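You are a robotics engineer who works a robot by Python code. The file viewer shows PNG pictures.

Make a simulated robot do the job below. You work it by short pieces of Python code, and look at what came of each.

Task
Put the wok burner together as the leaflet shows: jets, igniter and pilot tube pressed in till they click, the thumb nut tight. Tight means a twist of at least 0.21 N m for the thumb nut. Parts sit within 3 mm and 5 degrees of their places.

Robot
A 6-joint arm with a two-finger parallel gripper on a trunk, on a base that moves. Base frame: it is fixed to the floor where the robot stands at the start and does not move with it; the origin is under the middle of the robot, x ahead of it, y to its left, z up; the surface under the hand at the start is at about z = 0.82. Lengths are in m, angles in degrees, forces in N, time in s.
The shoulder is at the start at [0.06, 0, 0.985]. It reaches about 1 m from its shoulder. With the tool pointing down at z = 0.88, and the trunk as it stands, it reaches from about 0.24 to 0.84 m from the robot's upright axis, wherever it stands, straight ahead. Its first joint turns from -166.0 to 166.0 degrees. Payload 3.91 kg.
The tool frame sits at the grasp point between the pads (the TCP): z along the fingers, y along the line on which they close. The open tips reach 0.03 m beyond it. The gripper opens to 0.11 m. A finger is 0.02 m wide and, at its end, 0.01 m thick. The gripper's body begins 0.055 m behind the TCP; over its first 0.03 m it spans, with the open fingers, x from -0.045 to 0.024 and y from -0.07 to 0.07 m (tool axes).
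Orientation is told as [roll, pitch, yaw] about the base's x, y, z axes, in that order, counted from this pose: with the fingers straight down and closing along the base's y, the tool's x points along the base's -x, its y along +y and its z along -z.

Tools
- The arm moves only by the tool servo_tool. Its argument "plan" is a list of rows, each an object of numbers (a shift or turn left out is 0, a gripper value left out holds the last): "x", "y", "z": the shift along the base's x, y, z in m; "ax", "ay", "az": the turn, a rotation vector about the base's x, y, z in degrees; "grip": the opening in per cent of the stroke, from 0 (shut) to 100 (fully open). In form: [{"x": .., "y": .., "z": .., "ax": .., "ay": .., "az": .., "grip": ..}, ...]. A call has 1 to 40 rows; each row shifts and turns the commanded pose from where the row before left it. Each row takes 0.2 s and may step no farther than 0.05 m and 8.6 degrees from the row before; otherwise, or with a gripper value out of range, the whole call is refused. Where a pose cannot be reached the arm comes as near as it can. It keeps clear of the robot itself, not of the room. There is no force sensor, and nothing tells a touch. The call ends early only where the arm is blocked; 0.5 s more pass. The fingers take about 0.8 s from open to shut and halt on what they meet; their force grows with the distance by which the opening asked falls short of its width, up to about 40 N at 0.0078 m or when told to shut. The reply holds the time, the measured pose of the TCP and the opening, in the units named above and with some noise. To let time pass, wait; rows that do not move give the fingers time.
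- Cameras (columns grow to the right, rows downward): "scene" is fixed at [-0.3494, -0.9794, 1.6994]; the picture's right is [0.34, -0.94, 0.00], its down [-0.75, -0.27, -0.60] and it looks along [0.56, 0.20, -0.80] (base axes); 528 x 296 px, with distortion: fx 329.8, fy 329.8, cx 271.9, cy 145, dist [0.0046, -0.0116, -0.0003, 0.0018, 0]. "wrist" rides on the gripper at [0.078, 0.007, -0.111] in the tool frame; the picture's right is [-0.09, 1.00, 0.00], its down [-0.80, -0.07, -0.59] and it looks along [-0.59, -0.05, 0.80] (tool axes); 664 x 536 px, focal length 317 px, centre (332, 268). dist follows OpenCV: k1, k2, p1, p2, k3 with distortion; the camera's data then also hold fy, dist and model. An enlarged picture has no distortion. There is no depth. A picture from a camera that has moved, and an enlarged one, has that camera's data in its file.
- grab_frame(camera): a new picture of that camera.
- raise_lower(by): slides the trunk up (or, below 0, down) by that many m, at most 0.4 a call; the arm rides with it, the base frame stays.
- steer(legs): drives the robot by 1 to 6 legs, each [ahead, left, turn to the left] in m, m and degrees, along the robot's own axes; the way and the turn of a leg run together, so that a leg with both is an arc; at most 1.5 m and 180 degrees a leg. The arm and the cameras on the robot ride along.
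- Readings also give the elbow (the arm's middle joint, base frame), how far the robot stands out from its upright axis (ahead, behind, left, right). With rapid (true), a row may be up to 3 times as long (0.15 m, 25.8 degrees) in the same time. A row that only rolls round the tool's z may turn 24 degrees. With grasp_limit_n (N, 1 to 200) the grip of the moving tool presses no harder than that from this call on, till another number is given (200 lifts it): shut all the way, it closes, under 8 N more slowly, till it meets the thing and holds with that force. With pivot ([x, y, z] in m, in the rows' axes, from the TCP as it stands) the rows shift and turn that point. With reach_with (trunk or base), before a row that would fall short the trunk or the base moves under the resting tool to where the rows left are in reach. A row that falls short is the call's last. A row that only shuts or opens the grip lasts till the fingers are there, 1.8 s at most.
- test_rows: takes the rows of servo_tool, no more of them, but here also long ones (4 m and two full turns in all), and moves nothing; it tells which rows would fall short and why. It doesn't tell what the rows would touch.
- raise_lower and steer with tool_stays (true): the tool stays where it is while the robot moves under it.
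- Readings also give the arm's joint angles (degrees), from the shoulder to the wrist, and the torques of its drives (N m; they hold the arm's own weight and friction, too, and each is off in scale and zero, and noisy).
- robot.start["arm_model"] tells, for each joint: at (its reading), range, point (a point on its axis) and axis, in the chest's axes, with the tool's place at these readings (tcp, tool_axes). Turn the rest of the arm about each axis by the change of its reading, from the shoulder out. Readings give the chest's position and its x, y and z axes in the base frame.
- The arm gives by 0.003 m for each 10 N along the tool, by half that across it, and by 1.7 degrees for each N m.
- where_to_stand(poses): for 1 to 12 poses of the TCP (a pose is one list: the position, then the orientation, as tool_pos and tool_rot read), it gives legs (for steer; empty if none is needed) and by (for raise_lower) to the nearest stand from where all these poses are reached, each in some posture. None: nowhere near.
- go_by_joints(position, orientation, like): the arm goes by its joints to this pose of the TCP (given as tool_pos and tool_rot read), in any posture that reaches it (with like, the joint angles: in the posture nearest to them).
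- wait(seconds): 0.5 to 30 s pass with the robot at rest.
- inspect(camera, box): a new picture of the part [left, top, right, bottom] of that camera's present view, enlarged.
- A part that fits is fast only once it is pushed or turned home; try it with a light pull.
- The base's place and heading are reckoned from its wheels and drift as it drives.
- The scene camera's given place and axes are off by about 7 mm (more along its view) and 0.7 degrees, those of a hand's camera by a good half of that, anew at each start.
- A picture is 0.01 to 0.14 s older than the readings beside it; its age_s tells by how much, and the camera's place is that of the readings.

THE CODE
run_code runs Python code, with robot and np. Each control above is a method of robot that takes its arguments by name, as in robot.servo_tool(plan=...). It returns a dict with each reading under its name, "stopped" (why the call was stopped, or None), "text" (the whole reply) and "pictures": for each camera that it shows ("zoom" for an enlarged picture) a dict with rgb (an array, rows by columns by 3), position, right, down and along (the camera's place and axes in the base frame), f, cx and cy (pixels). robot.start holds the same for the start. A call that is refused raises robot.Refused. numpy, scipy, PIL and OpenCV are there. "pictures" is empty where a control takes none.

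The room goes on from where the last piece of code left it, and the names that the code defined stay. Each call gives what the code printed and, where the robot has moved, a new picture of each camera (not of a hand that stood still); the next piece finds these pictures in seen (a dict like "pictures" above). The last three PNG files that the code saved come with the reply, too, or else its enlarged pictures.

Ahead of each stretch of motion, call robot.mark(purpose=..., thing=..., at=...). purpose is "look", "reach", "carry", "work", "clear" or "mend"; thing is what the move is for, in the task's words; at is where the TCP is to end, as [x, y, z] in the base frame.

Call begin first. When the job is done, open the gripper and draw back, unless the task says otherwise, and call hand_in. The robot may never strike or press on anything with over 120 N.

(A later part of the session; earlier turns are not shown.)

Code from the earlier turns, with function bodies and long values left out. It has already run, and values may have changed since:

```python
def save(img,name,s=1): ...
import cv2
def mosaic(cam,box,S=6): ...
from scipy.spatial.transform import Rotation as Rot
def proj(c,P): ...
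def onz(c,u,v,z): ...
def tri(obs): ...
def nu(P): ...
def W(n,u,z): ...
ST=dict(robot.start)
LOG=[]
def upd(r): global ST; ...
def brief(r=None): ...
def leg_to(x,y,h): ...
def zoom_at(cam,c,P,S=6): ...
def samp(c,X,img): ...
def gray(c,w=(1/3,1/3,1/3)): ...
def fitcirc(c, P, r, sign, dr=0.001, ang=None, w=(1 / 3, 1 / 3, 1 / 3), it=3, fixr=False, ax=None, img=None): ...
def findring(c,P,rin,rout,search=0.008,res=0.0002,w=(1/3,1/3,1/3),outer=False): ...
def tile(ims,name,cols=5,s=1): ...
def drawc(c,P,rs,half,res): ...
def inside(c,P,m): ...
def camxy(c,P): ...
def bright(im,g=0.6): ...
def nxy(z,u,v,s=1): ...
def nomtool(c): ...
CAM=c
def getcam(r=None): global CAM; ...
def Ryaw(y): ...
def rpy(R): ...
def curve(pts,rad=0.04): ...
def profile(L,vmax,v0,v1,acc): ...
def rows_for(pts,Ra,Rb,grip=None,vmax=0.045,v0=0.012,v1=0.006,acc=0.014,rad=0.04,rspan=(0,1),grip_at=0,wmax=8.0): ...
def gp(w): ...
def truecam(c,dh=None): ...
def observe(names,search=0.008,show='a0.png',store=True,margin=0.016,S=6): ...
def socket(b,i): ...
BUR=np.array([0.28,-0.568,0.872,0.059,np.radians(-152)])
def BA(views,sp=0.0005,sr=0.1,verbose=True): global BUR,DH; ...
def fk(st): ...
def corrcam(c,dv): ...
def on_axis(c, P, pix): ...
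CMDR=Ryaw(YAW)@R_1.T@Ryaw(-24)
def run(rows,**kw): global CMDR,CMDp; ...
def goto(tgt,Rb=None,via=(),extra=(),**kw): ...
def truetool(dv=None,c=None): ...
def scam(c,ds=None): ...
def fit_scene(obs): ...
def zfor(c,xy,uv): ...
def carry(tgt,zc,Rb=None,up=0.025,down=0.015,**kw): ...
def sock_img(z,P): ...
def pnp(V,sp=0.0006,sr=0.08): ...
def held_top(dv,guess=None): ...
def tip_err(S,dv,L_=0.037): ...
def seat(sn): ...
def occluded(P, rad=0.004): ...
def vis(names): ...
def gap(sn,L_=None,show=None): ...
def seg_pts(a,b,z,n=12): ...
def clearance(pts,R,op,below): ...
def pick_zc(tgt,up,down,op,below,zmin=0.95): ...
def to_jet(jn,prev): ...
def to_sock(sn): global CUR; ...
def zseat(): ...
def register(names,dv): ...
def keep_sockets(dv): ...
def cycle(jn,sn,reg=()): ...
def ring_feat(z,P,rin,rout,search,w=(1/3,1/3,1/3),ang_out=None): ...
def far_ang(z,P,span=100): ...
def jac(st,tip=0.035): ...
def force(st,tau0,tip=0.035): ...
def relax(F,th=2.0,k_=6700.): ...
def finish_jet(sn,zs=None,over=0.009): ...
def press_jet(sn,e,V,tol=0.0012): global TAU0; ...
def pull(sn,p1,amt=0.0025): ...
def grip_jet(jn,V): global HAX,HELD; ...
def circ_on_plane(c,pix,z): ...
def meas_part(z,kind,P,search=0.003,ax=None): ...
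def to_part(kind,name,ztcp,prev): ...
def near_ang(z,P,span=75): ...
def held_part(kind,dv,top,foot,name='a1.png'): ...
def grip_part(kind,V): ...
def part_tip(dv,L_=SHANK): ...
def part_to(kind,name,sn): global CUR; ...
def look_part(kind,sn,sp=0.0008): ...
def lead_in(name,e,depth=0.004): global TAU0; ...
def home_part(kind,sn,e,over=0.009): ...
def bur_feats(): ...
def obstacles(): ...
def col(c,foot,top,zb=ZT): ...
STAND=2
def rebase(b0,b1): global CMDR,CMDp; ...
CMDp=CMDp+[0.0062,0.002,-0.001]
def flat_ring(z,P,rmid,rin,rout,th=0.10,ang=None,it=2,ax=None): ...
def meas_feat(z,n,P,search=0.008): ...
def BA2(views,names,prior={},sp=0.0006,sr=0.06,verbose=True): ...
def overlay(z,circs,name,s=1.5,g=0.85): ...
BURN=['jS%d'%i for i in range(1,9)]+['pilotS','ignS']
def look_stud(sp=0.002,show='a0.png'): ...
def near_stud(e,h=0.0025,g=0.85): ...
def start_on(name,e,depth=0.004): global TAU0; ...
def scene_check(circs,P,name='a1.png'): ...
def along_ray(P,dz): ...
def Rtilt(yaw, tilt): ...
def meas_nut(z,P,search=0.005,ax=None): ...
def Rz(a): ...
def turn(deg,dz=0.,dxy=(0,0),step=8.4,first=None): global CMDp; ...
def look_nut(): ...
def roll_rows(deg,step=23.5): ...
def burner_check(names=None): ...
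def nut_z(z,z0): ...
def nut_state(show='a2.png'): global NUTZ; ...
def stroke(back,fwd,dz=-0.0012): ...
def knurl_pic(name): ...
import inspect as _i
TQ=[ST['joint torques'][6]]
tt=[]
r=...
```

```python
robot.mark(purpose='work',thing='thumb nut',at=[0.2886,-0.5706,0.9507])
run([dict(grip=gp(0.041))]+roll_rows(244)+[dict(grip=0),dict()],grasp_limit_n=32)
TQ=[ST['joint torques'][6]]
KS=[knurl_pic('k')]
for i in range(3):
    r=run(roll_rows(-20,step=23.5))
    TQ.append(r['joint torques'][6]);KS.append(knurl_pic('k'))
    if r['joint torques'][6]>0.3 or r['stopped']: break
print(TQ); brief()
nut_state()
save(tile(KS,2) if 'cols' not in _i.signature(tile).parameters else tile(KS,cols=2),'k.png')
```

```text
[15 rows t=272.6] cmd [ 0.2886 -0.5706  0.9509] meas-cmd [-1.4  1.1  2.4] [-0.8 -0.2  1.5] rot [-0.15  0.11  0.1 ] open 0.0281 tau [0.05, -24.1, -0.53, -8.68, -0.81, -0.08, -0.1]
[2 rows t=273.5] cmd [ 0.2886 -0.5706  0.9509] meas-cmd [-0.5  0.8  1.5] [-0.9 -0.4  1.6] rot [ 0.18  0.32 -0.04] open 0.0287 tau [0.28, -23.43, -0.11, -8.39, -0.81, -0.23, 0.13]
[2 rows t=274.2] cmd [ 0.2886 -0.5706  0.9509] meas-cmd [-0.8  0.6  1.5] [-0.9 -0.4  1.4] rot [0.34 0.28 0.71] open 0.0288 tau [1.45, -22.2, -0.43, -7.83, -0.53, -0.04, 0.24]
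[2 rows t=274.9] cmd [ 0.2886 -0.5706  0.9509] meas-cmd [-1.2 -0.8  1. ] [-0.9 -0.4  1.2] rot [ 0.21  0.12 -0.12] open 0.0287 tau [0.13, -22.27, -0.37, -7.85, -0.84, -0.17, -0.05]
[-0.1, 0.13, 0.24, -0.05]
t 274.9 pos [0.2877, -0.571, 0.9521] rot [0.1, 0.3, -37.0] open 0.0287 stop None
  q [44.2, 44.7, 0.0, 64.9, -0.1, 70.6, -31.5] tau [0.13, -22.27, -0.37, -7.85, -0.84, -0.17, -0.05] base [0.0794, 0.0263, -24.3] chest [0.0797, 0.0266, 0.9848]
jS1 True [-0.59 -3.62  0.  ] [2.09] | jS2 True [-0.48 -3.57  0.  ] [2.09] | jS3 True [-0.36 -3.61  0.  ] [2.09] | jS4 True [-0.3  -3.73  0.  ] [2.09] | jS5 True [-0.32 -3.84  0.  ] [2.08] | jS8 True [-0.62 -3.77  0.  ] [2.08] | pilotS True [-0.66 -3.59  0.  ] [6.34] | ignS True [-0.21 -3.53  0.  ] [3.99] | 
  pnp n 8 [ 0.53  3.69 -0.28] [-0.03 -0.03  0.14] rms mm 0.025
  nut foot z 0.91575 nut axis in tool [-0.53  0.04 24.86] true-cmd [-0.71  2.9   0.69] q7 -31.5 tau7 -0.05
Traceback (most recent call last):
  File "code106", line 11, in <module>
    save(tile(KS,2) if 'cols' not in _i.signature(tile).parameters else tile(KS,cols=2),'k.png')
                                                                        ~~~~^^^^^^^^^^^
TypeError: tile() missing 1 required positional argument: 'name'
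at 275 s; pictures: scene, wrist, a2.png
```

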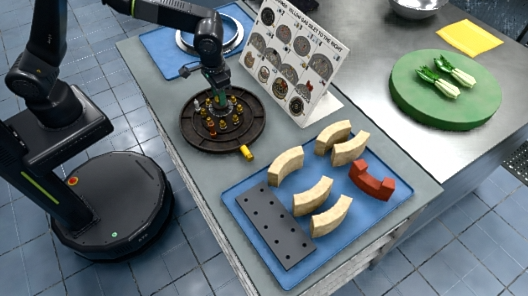

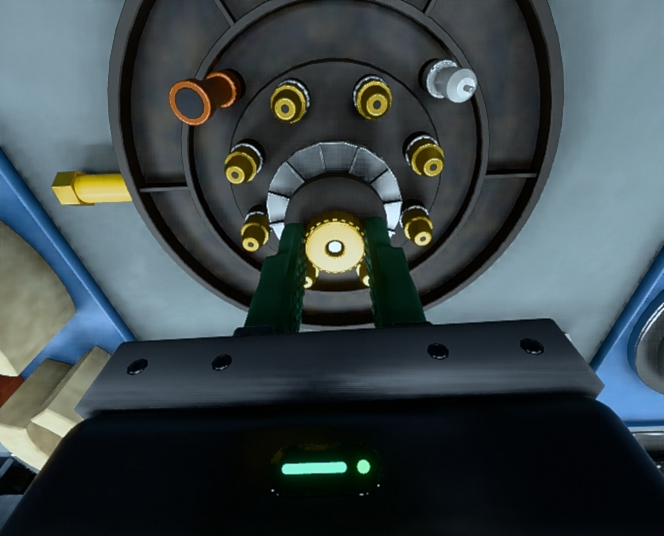

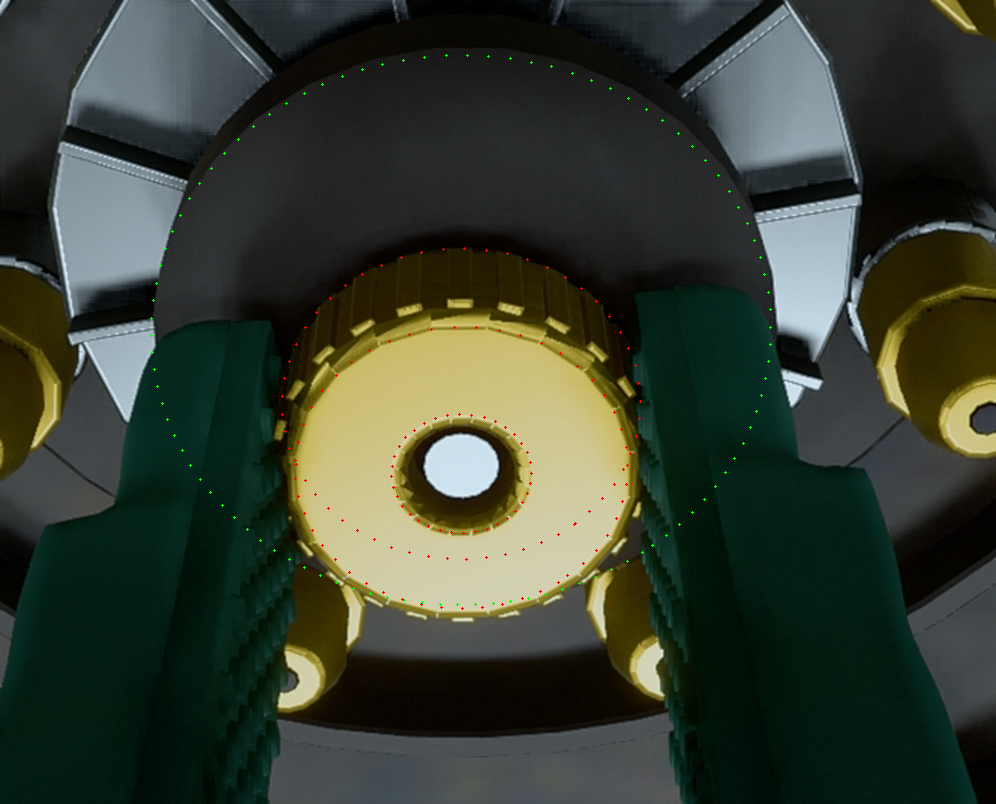

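```python
ims=[cv2.resize(bright(k,0.8)[90:500,130:540],None,fx=1.5,fy=1.5,interpolation=cv2.INTER_CUBIC) for k in KS]
save(np.vstack([np.hstack(ims[:2]),np.hstack(ims[2:])]),'k.png')
```

```text
at 275 s; pictures: k.png
```

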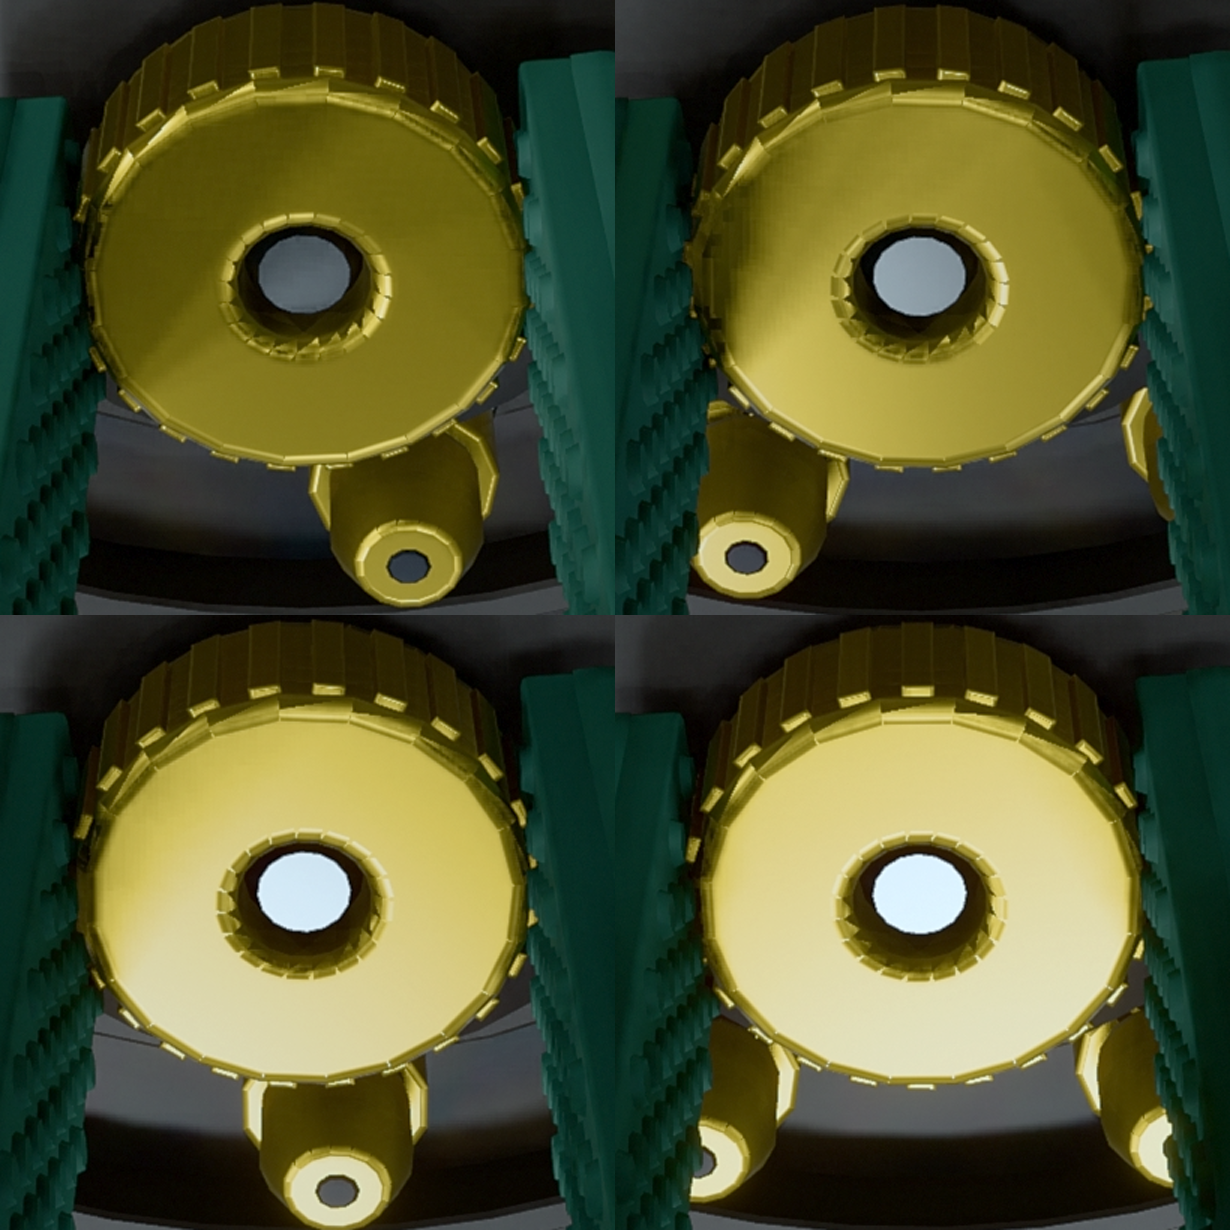

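```python
p,R=truetool();zz=zoom_at('wrist',truecam(CAM),p+R@np.array([0,0,0.022]),5);zz=truecam(zz)
# nut top centre in tool frame
def unwrap(img,Ct,rs,dz=0):
    a=np.radians(np.arange(0,360,0.25))
    X=np.array([[Ct+np.array([r_*np.cos(t),r_*np.sin(t),dz]) for t in a] for r_ in rs])
    Xw=p+X.reshape(-1,3)@R.T
    uv=proj(zz,Xw).reshape(len(rs),len(a),2).astype(np.float32)-0.5
    return cv2.remap(img,uv[...,0],uv[...,1],cv2.INTER_CUBIC)
outs=[]
cs=[]
for k in KS:
    # centre from the stud's bright end / bore
    g=k.astype(float); 
    sub=k[230:320,280:380].astype(int); m=(sub[...,2]>=sub[...,0]-5)&(sub[...,2]>45)
    ys,xs=np.nonzero(m); cs.append((xs.mean()+280,ys.mean()+230,m.sum()))
print(cs)
Ct0=np.array([-0.00053,0.00004,0.02486-0.005])
u0=proj(zz,p+R@(Ct0+[0,0,0.0018]));print(u0)
for k,c_ in zip(KS,cs):
    M=np.array([[1,0,cs[3][0]-c_[0]],[0,1,cs[3][1]-c_[1]]],float);k2=cv2.warpAffine(k,M,(k.shape[1],k.shape[0]),flags=cv2.INTER_CUBIC)
    o=unwrap(k2,Ct0,np.linspace(0.012,0.0175,90));o=np.roll(o,720,1)
    outs.append(bright(o,0.8))
im=np.vstack(outs)
for d_ in range(0,1440,80): cv2.line(im,(d_,0),(d_,8),(255,0,0),1)
save(im,'k.png')
```

```text
[(np.float64(332.3323711340206), np.float64(272.57072164948454), np.int64(2425)), (np.float64(332.5193348801237), np.float64(273.7958236658933), np.int64(2586)), (np.float64(332.1869123730726), np.float64(274.137645731478), np.int64(2659)), (np.float64(332.5646970830217), np.float64(275.57142857142856), np.int64(2674))]
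[333.0248 274.1717]
at 275 s; pictures: k.png
```

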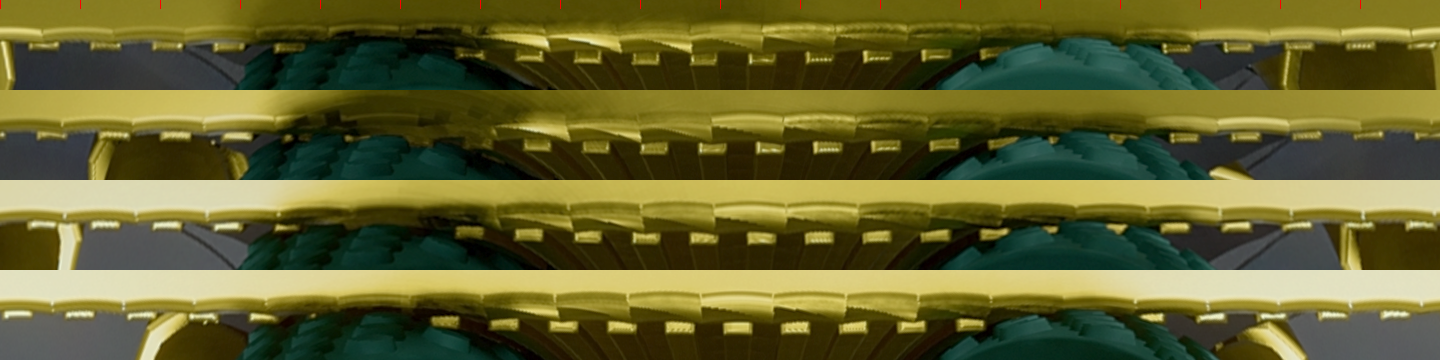

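```python
V=observe(vis(BURN),search=0.005,show=None);pnp(V,sp=0.002,sr=0.3)
WM=mosaic('wrist',[90,0,590,340],3);WM=corrcam(WM,V['dv'])
save(bright(WM['rgb'],0.55),'wm.png')
SM=scam(mosaic('scene',[170,75,275,165],6));save(cv2.resize(bright(SM['rgb'],0.6),None,fx=2,fy=2,interpolation=cv2.INTER_CUBIC),'sm.png')
print(WM['position'],BUR)
```

```text
jS1 True [-0.59 -3.62  0.  ] [2.09] | jS2 True [-0.48 -3.57  0.  ] [2.09] | jS3 True [-0.36 -3.61  0.  ] [2.09] | jS4 True [-0.3  -3.73  0.  ] [2.09] | jS5 True [-0.32 -3.84  0.  ] [2.08] | jS8 True [-0.62 -3.77  0.  ] [2.08] | pilotS True [-0.66 -3.59  0.  ] [6.33] | ignS True [-0.21 -3.53  0.  ] [3.99] | 
  pnp n 8 [ 0.53  3.69 -0.28] [-0.03 -0.03  0.14] rms mm 0.025
[ 0.2262 -0.5132  1.0626] [ 0.2883 -0.5679  0.8603  0.06   -2.6555]
at 275 s; pictures: wm.png, sm.png
```

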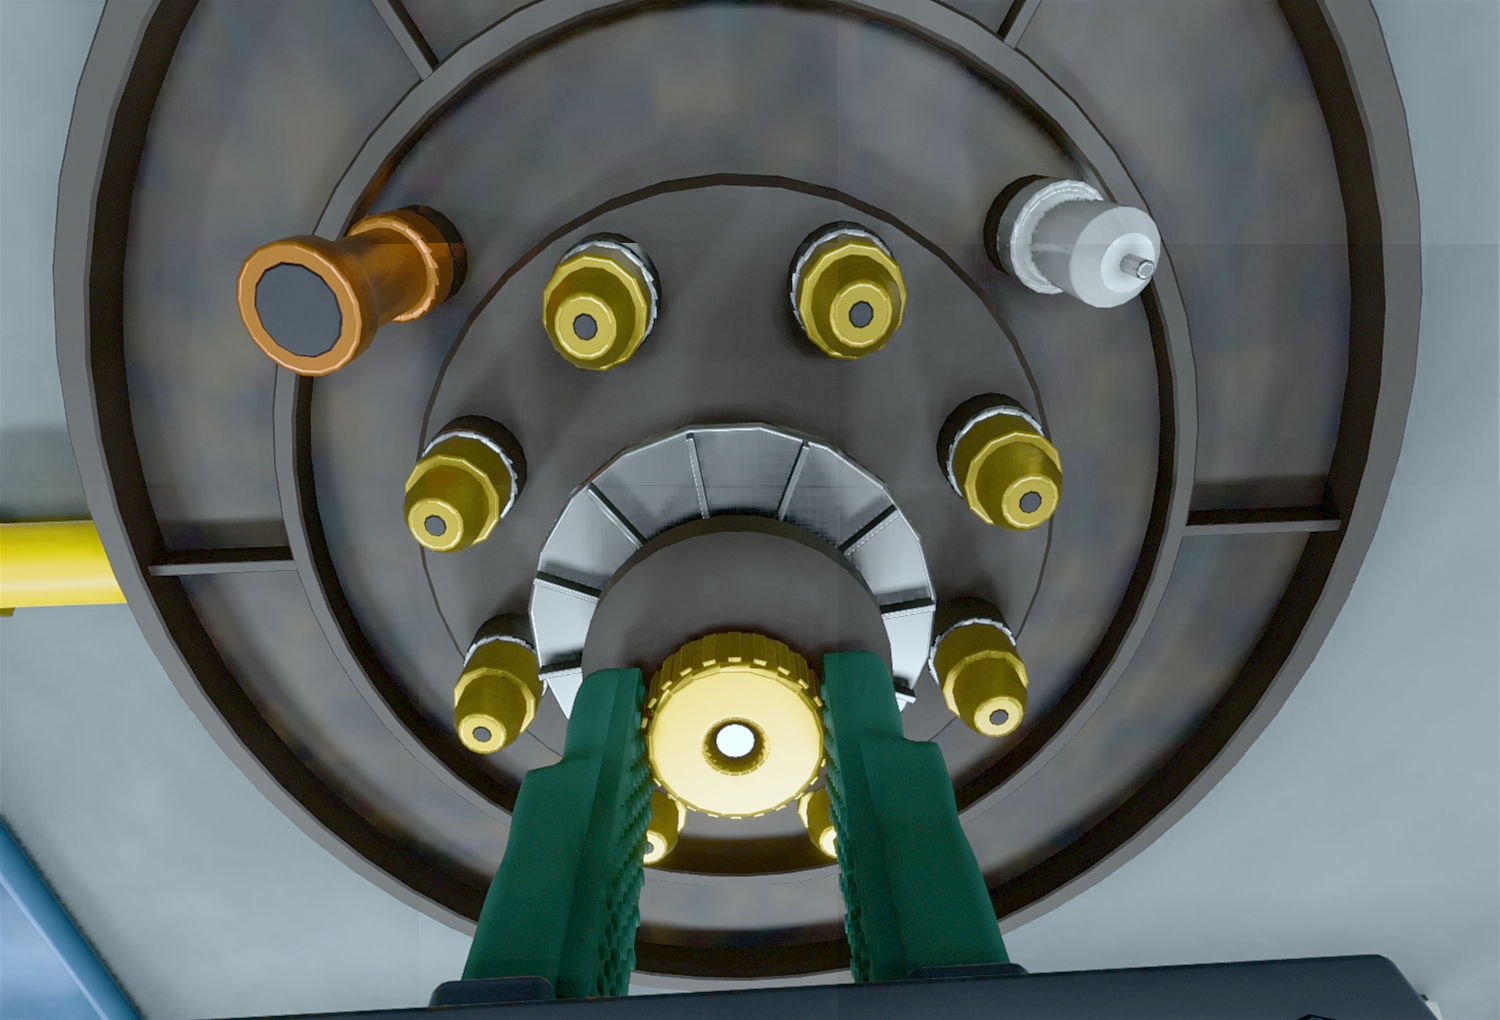

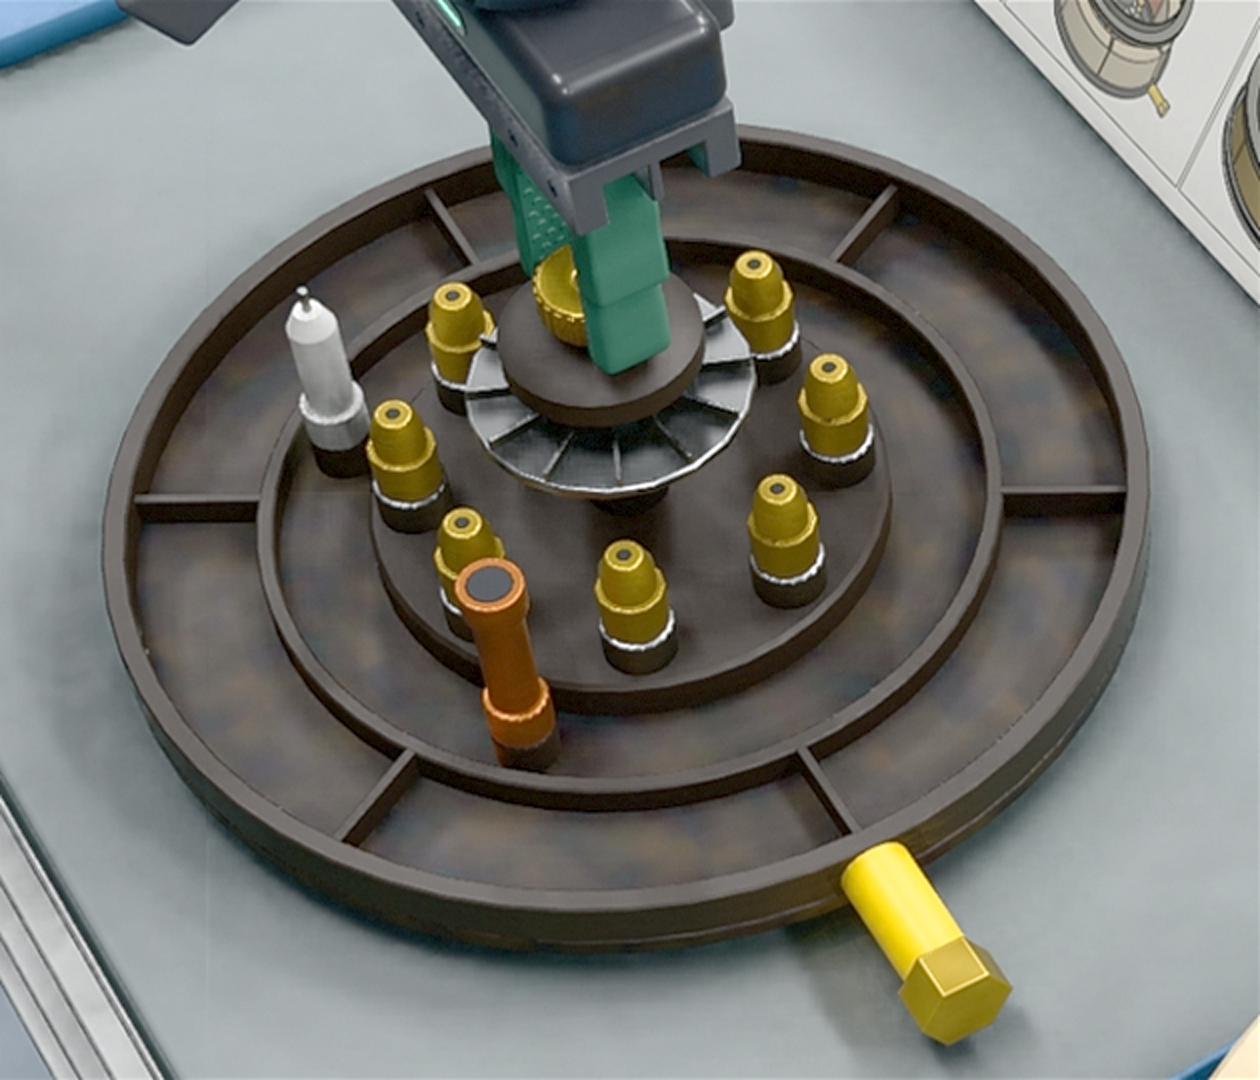

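```python
from scipy.optimize import least_squares
C0=np.array(BUR[:2])
def fit_rz(obs,r0,z0):
    def f(x):
        return np.concatenate([[np.linalg.norm(onz(c,u,v,x[1])[:2]-C0)-x[0] for (u,v) in pts] for c,pts in obs])
    s=least_squares(f,[r0,z0]);return s.x,(s.fun*1000).round(2)
def S2(pts): return [(u/2,v/2) for u,v in pts]
sets={
'rim top out':[(WM,[(53,270),(63,430),(1420,250),(1400,85),(735,989)]),(SM,S2([(103,540),(1149,490),(740,125),(600,912)]))],
'rim top in':[(WM,[(84,270),(90,400),(1386,250),(1380,395),(735,976)]),(SM,S2([(125,540),(1128,490),(740,140),(600,890)]))],
'rim foot in':[(WM,[(122,300),(130,450),(1351,260),(1340,480),(735,945)]),(SM,S2([(745,170)]))],
'inner top out':[(WM,[(274,430),(1197,400),(1185,530),(425,78),(1015,50)]),(SM,S2([(257,530),(1002,500),(630,793)]))],
'inner top in':[(WM,[(292,430),(1177,400),(735,873)]),(SM,S2([(272,530),(987,500),(630,778)]))],
'inner foot in':[(WM,[(311,430),(1158,400),(735,838)])],
}
for k,v in sets.items(): print(k,*fit_rz(v,0.13,0.845))
for name,a,b in [('rib inlet out',(152,571),(855,832)),('rib inlet in',(295,566),(803,750))]:
    pass
```

```text
(c, u, v, z)
rim top out [0.1479 0.8474] [ 0.03  1.24 -0.27  0.23 -1.03 -0.05 -0.11  0.18 -0.24]
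rim top in [0.1415 0.8477] [ 0.64  0.65  0.   -0.2  -0.93  0.19  0.39 -0.09 -0.64]
rim foot in [0.1434 0.8322] [-1.12  0.7  -0.97  2.06 -1.51  0.84]
inner top out [0.1058 0.8432] [ 0.   -0.01  0.34 -0.22 -0.3   0.02  0.07  0.1 ]
inner top in [0.1014 0.8436] [ 0.34  0.1  -0.45  0.09  0.2  -0.28]
inner foot in [0.1056 0.8206] [ 0.24 -0.23 -0.01]
at 275 s; pictures: none, as the robot has not moved
```

```python
def fit_z(obs,r):
    s=least_squares(lambda x:np.concatenate([[np.linalg.norm(onz(c,u,v,x[0])[:2]-C0)-r for (u,v) in pts] for c,pts in obs]),[0.83]);return s.x,(s.fun*1000).round(2)
print(fit_z(sets['rim foot in'],0.1415),fit_z(sets['inner foot in'],0.1014))
def pol(P): d=P[:2]-C0;return round(np.linalg.norm(d),4),round(np.degrees(np.arctan2(d[1],d[0])),2),round(P[2],4)
for name,a,b in [('opp out',(1340,525),(424,190)),('opp in',(1186,530),(477,262)),('inlet in',(295,566),(803,750)),('r4',(427,76),(410,753)),('r5',(1010,47),(258,498))]:
    P,e=tri([(WM,*a),(SM,b[0]/2,b[1]/2)]);print(name,pol(P),np.round(e,4))
for b in [(424,190),(477,262),(893,186),(836,260),(1125,489),(1002,489),(855,832),(803,750),(338,838),(410,753),(137,498),(258,498)]:
    print(b,pol(onz(SM,b[0]/2,b[1]/2,0.8434)))
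for a in [(1340,525),(1186,530),(152,571),(295,566),(427,76),(380,0),(1010,47),(1033,0)]:
    print(a,pol(onz(WM,*a,0.8434)))
print('rib w',np.linalg.norm(onz(WM,1260,523,0.8434)-onz(WM,1260,533,0.8434)))
SB=scam(mosaic('scene',[255,110,405,250],6));save(cv2.resize(bright(SB['rgb'],1.3),None,fx=1.6,fy=1.6,interpolation=cv2.INTER_CUBIC),'sb.png')
```

```text
(array([0.8348]), array([-0.44,  1.16, -0.26,  2.44, -2.08,  0.24])) (array([0.8278]), array([ 1.79,  1.46, -1.46]))
opp out (np.float64(0.139), np.float64(50.99), np.float64(0.8477)) [0.0003 0.0003]
opp in (np.float64(0.1057), np.float64(50.39), np.float64(0.8448)) [0.0003 0.0003]
inlet in (np.float64(0.1062), np.float64(-129.35), np.float64(0.8433)) [0.0001 0.0001]
r4 (np.float64(0.1057), np.float64(170.38), np.float64(0.8437)) [0.0003 0.0003]
r5 (np.float64(0.1058), np.float64(110.18), np.float64(0.8439)) [0.0005 0.0005]
(424, 190) (np.float64(0.1432), np.float64(50.61), np.float64(0.8434))
(477, 262) (np.float64(0.1072), np.float64(50.03), np.float64(0.8434))
(893, 186) (np.float64(0.1421), np.float64(-9.26), np.float64(0.8434))
(836, 260) (np.float64(0.1073), np.float64(-10.02), np.float64(0.8434))
(1125, 489) (np.float64(0.1409), np.float64(-69.3), np.float64(0.8434))
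(1002, 489) (np.float64(0.1058), np.float64(-68.93), np.float64(0.8434))
(855, 832) (np.float64(0.138), np.float64(-129.73), np.float64(0.8434))
(803, 750) (np.float64(0.1063), np.float64(-129.4), np.float64(0.8434))
(338, 838) (np.float64(0.1384), np.float64(170.28), np.float64(0.8434))
(410, 753) (np.float64(0.1058), np.float64(170.16), np.float64(0.8434))
(137, 498) (np.float64(0.141), np.float64(109.88), np.float64(0.8434))
(258, 498) (np.float64(0.1064), np.float64(109.97), np.float64(0.8434))
(1340, 525) (np.float64(0.1419), np.float64(50.19), np.float64(0.8434))
(1186, 530) (np.float64(0.1063), np.float64(50.25), np.float64(0.8434))
(152, 571) (np.float64(0.1413), np.float64(-129.45), np.float64(0.8434))
(295, 566) (np.float64(0.1062), np.float64(-129.32), np.float64(0.8434))
(427, 76) (np.float64(0.1055), np.float64(170.53), np.float64(0.8434))
(380, 0) (np.float64(0.118), np.float64(170.34), np.float64(0.8434))
(1010, 47) (np.float64(0.1054), np.float64(110.07), np.float64(0.8434))
(1033, 0) (np.float64(0.1125), np.float64(110.3), np.float64(0.8434))
rib w 0.0025168452288351598
at 275 s; pictures: sb.png
```

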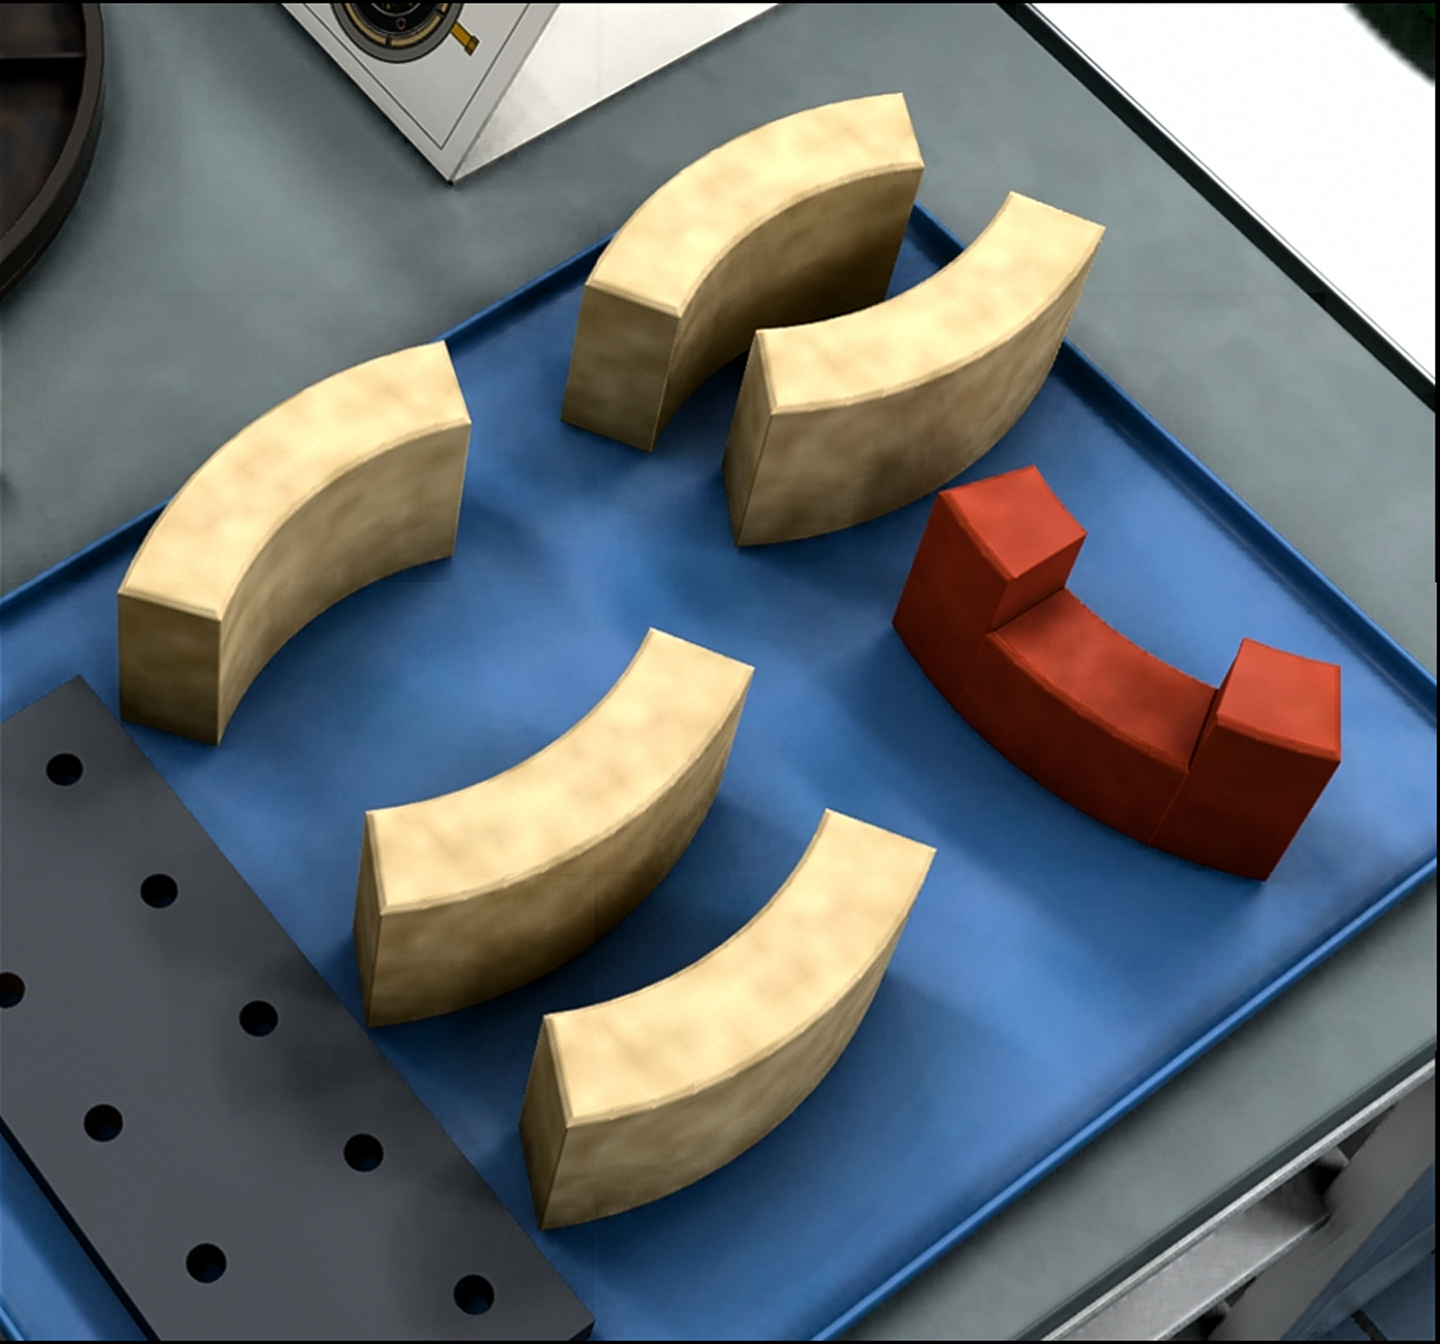

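```python
RIB0=-129.65
# corners: (ring 'i'/'o', side +1 = counter-clockwise end, level 0 foot/1 top) 
BP={
'b1':[('o',1,1,119,592),('i',1,1,220,618),('i',-1,1,471,422),('o',-1,1,444,340),('o',1,0,120,719),('i',1,0,218,746),('i',-1,0,453,555)],
'b2':[('o',1,1,587,284),('i',1,1,679,317),('i',-1,1,924,166),('o',-1,1,903,93),('o',1,0,561,418),('i',1,0,652,452)],
'b3':[('i',-1,1,757,331),('o',-1,1,773,414),('o',1,1,1106,229),('i',1,1,1011,191),('i',-1,0,722,467),('o',-1,0,738,546)],
'b4':[('i',-1,1,367,812),('o',-1,1,382,913),('o',1,1,755,668),('i',1,1,651,627),('i',-1,0,353,932),('o',-1,0,368,1027)],
'b5':[('i',-1,1,544,1016),('o',-1,1,568,1128),('o',1,1,936,850),('i',1,1,827,809),('i',-1,0,519,1125),('o',-1,0,541,1229)],
'red':[('o',-1,1,939,492),('i',-1,1,1034,465),('i',1,1,1340,666),('o',1,1,1340,762),('o',-1,0,892,623),('o',1,0,1266,881)]}
RM=0.1237
def bpt(pose,r,a,z):
    # pose: mid point of the brick (x,y) and the direction of its bulge (deg)
    t=np.radians(pose[2]);c=np.array(pose[:2])-RM*np.array([np.cos(t),np.sin(t)]);b=t+np.radians(a)
    return np.array([c[0]+r*np.cos(b),c[1]+r*np.sin(b),z])
names=list(BP);nu0={'b1':(0.631,-0.558,52.8),'b2':(0.812,-0.557,52.8),'b3':(0.828,-0.64,-127),'b4':(0.636,-0.707,-127),'b5':(0.641,-0.781,-127),'red':(0.798,-0.756,143)}
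def res(x,z0=0.8235):
    w,ai,ao,h=x[:4];o=[]
    for j,n_ in enumerate(names):
        ps=x[4+3*j:7+3*j]
        for rg,sd,lv,u,v in BP[n_]:
            P=bpt(ps,RM+(w/2 if rg=='o' else -w/2),sd*(ao if rg=='o' else ai),z0+lv*h);o+=list(proj(SB,P)-np.array([u,v])/1.6)
    return np.array(o)
x0=[0.032,28,28,0.07]+sum([[*W(a,b,0)[:2],c] for a,b,c in nu0.values()],[])
s=least_squares(res,x0,x_scale=[1e-3,1,1,1e-3]+[1e-3,1e-3,1]*6);print(s.x[:4],np.sqrt(np.mean(s.fun**2)))
BK={n_:s.x[4+3*j:7+3*j].copy() for j,n_ in enumerate(names)}
for n_,v in BK.items(): print(n_,v,nu(np.r_[v[:2],0]))
BW,BAI,BAO,BH=s.x[:4]
for u,v,rg in [(989,634,'o'),(1065,587,'i'),(1187,771,'o'),(1217,689,'i'),(1011,579,'o'),(1216,720,'o')]:
    r_=RM+(BW/2 if rg=='o' else -BW/2)
    q=least_squares(lambda x:proj(SB,bpt(BK['red'],r_,x[0],x[1]))-np.array([u,v])/1.6,[0,0.87],x_scale=[1,1e-3]);print(q.x)
```

```text
[ 0.0316 28.9892 29.1464  0.076 ] 0.49047500852812753
b1 [ 0.1609 -0.8309 61.8504] [ 0.6302 -0.5648  0.    ]
b2 [ 0.3134 -0.938  55.0189] [ 0.8165 -0.558   0.    ]
b3 [   0.2793   -1.0112 -128.0906] [ 0.8336 -0.637   0.    ]
b4 [   0.0812   -0.9454 -125.2893] [ 0.6359 -0.7042  0.    ]
b5 [   0.0401   -1.0083 -123.7449] [ 0.6412 -0.7792  0.    ]
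red [  0.188   -1.0837 157.5226] [ 0.8046 -0.7499  0.    ]
[-14.2621   0.8711]
[-14.2766   0.8696]
[14.4029  0.8704]
[14.3145  0.8696]
[-14.34     0.9024]
[14.5079  0.9012]
at 275 s; pictures: none, as the robot has not moved
```

```python
robot.mark(purpose='clear',thing='thumb nut',at=[0.2886,-0.5706,1.02])
run([dict(grip=gp(0.052))]+rows_for([CMDp,np.array([*CMDp[:2],1.02])],CMDR,CMDR,v0=0.01,v1=0.012),grasp_limit_n=200)
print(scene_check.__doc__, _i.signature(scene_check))
b0=list(ST['robot x, y, heading']);tgt=W(0.052,-0.45,0)
leg=leg_to(tgt[0],tgt[1],b0[2]);print(leg)
robot.mark(purpose='reach',thing='red notched brick',at=[float(v) for v in CMDp+np.r_[tgt[:2]-b0[:2],0]])
r=upd(robot.steer(legs=[leg]));brief(r);print(r['stopped'])
rebase(b0,r['robot x, y, heading']);CAM=getcam() if 'wrist' not in r['pictures'] else r['pictures']['wrist']
p,R=nomtool(CAM);print(CMDp,p,r['tool_pos'],nu(CMDp),Rot.from_matrix(R@CMDR.T).as_rotvec(degrees=True))
```

```text
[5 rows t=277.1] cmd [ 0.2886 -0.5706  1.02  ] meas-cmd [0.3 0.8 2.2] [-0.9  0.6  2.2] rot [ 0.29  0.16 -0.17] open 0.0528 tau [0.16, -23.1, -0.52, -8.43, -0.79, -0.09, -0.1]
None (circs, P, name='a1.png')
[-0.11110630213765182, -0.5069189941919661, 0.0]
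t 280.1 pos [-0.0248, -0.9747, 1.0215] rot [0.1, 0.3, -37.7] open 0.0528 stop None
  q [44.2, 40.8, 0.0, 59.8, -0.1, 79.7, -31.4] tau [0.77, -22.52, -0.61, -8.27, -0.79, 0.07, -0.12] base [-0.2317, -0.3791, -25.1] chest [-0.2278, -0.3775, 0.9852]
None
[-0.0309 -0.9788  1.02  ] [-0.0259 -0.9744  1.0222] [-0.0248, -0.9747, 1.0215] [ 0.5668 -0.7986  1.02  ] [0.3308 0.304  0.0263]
at 280 s; pictures: scene, wrist
```

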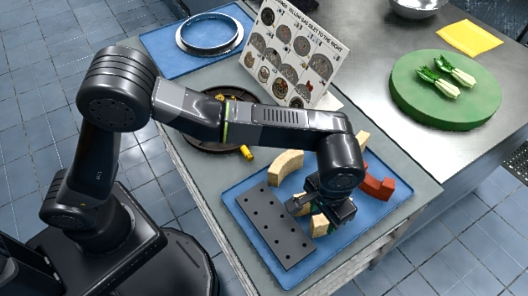

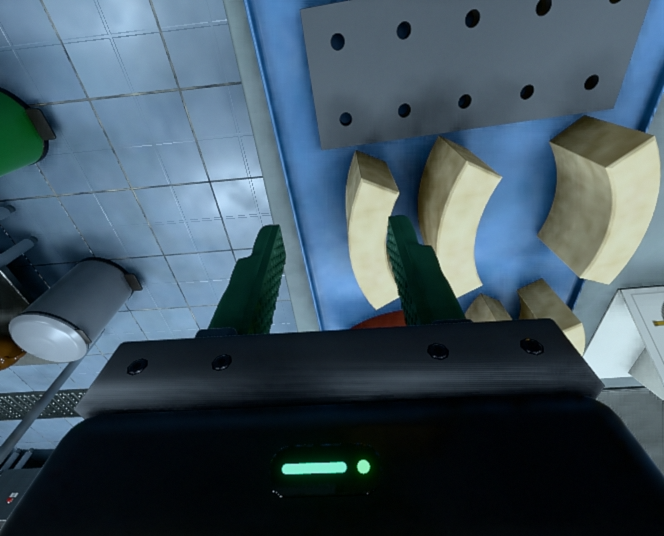

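```python
CAM=getcam();p,R=nomtool(CAM);print(p,rpy(R))
WB=truecam(mosaic('wrist',[330,100,664,340],4));save(WB['rgb'],'wb.png')
```

```text
[-0.0259 -0.9744  1.0222] [  0.0752   0.4429 -37.7734]
at 280 s; pictures: wb.png
```

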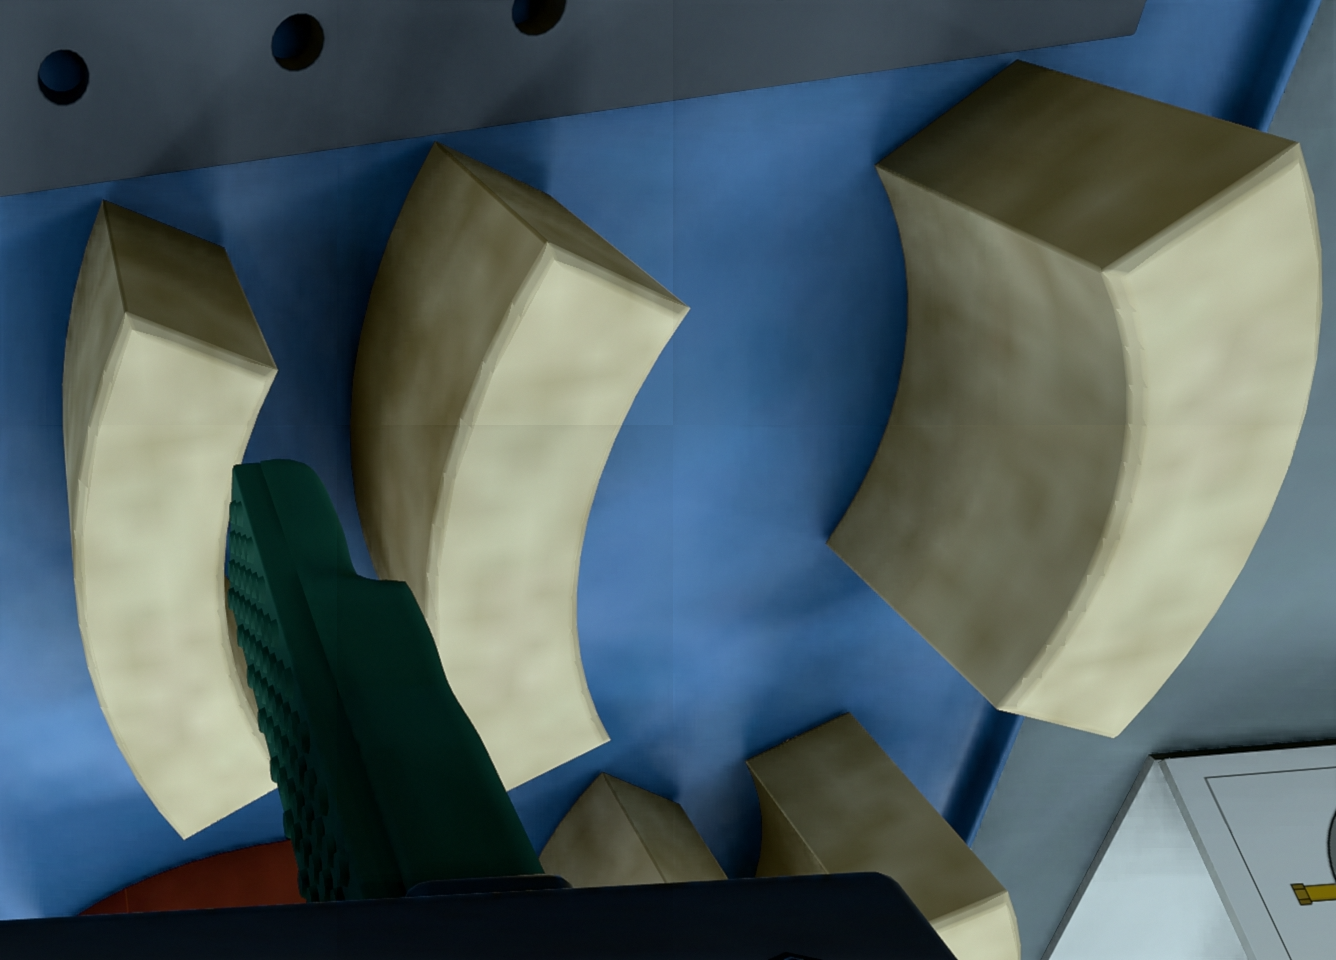

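```python
CMDp=p-[0,0,0.0015];CMDR=Ryaw(-37.75);STAND=STAND+1 if isinstance(STAND,int) else STAND
WP={'b5':[('o',-1,1,125,313),('i',-1,1,278,370),('o',1,1,184,839),('o',-1,0,104,200),('i',-1,0,225,247)],
'b4':[('o',-1,1,548,242),('i',-1,1,690,308),('i',1,1,611,741),('o',-1,0,436,142),('i',-1,0,548,193)],
'b1':[('i',1,1,1103,270),('o',1,1,1299,142),('i',-1,1,997,709),('o',-1,1,1116,738),('i',1,0,876,166),('o',1,0,1018,59),('i',-1,0,827,542)],
'b2':[('i',1,0,747,762),('o',1,0,849,712),('o',1,1,1006,891)],
'b3':[('o',-1,0,604,773),('i',-1,0,680,804)]}
def shiftcam(c,dv,p0):
    d=dict(c);Rd=Rot.from_rotvec(dv[3:]).as_matrix();d['position']=p0+dv[:3]+Rd@(np.array(c['position'])-p0)
    for k_ in('right','down','along'): d[k_]=Rd@np.array(c[k_])
    return d
def res2(x):
    w,ai,ao,h,z0=x[:5];dv=x[5:11];cw=shiftcam(WB,dv,p);o=[]
    for j,n_ in enumerate(names):
        ps=x[11+3*j:14+3*j]
        for cam_,dat,sc_,sg in ((SB,BP,1.6,0.6),(cw,WP,1,1.0)):
            for rg,sd,lv,u,v in dat.get(n_,[]):
                P=bpt(ps,RM+(w/2 if rg=='o' else -w/2),sd*(ao if rg=='o' else ai),z0+lv*h);o+=list((proj(cam_,P)-np.array([u,v])/sc_)/sg)
    return np.r_[o,dv[2]/0.001,dv[3:5]/np.radians(0.15),(z0-0.8237)/0.002]
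x0=np.r_[BW,BAI,BAO,BH,0.8235,np.zeros(6),np.concatenate([BK[n_] for n_ in names])]
s=least_squares(res2,x0,x_scale=[1e-3,1,1,1e-3,1e-3]+[1e-3]*6+[1e-3,1e-3,1]*6)
cov=np.linalg.inv(s.jac.T@s.jac);sd_=np.sqrt(np.diag(cov))
print(s.x[:5],sd_[:5],np.sqrt(np.mean(s.fun**2)));print('dv',s.x[5:8]*1000,np.degrees(s.x[8:11]))
BW,BAI,BAO,BH,BZ0=s.x[:5];DVB=s.x[5:11].copy()
BK={n_:s.x[11+3*j:14+3*j].copy() for j,n_ in enumerate(names)}
for n_,v in BK.items(): print(n_,v,nu(np.r_[v[:2],0]))
for r_,a_ in((RM-BW/2,BAI),(RM+BW/2,BAO)): print('gap to rib centre',r_*np.sin(np.radians(30-a_)))
```

```text
[ 0.0317 28.9845 29.1534  0.0759  0.8243] [0.0001 0.0638 0.0493 0.0002 0.0013] 0.913549856085218
dv [-5.1837 -8.2299 -0.2353] [-0.0041 -0.1007 -0.1505]
b1 [ 0.1604 -0.8311 61.8603] [ 0.6299 -0.5653  0.    ]
b2 [ 0.3128 -0.938  55.1571] [ 0.816  -0.5585  0.    ]
b3 [   0.2788   -1.0111 -128.1503] [ 0.8331 -0.6372  0.    ]
b4 [   0.0808   -0.9453 -125.2928] [ 0.6356 -0.7044  0.    ]
b5 [   0.0398   -1.0083 -123.7644] [ 0.641  -0.7794  0.    ]
red [  0.1876  -1.0836 157.5153] [ 0.8042 -0.7501  0.    ]
gap to rib centre 0.001911647202359561
gap to rib centre 0.002061630474944029
at 280 s; pictures: none, as the robot has not moved
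```

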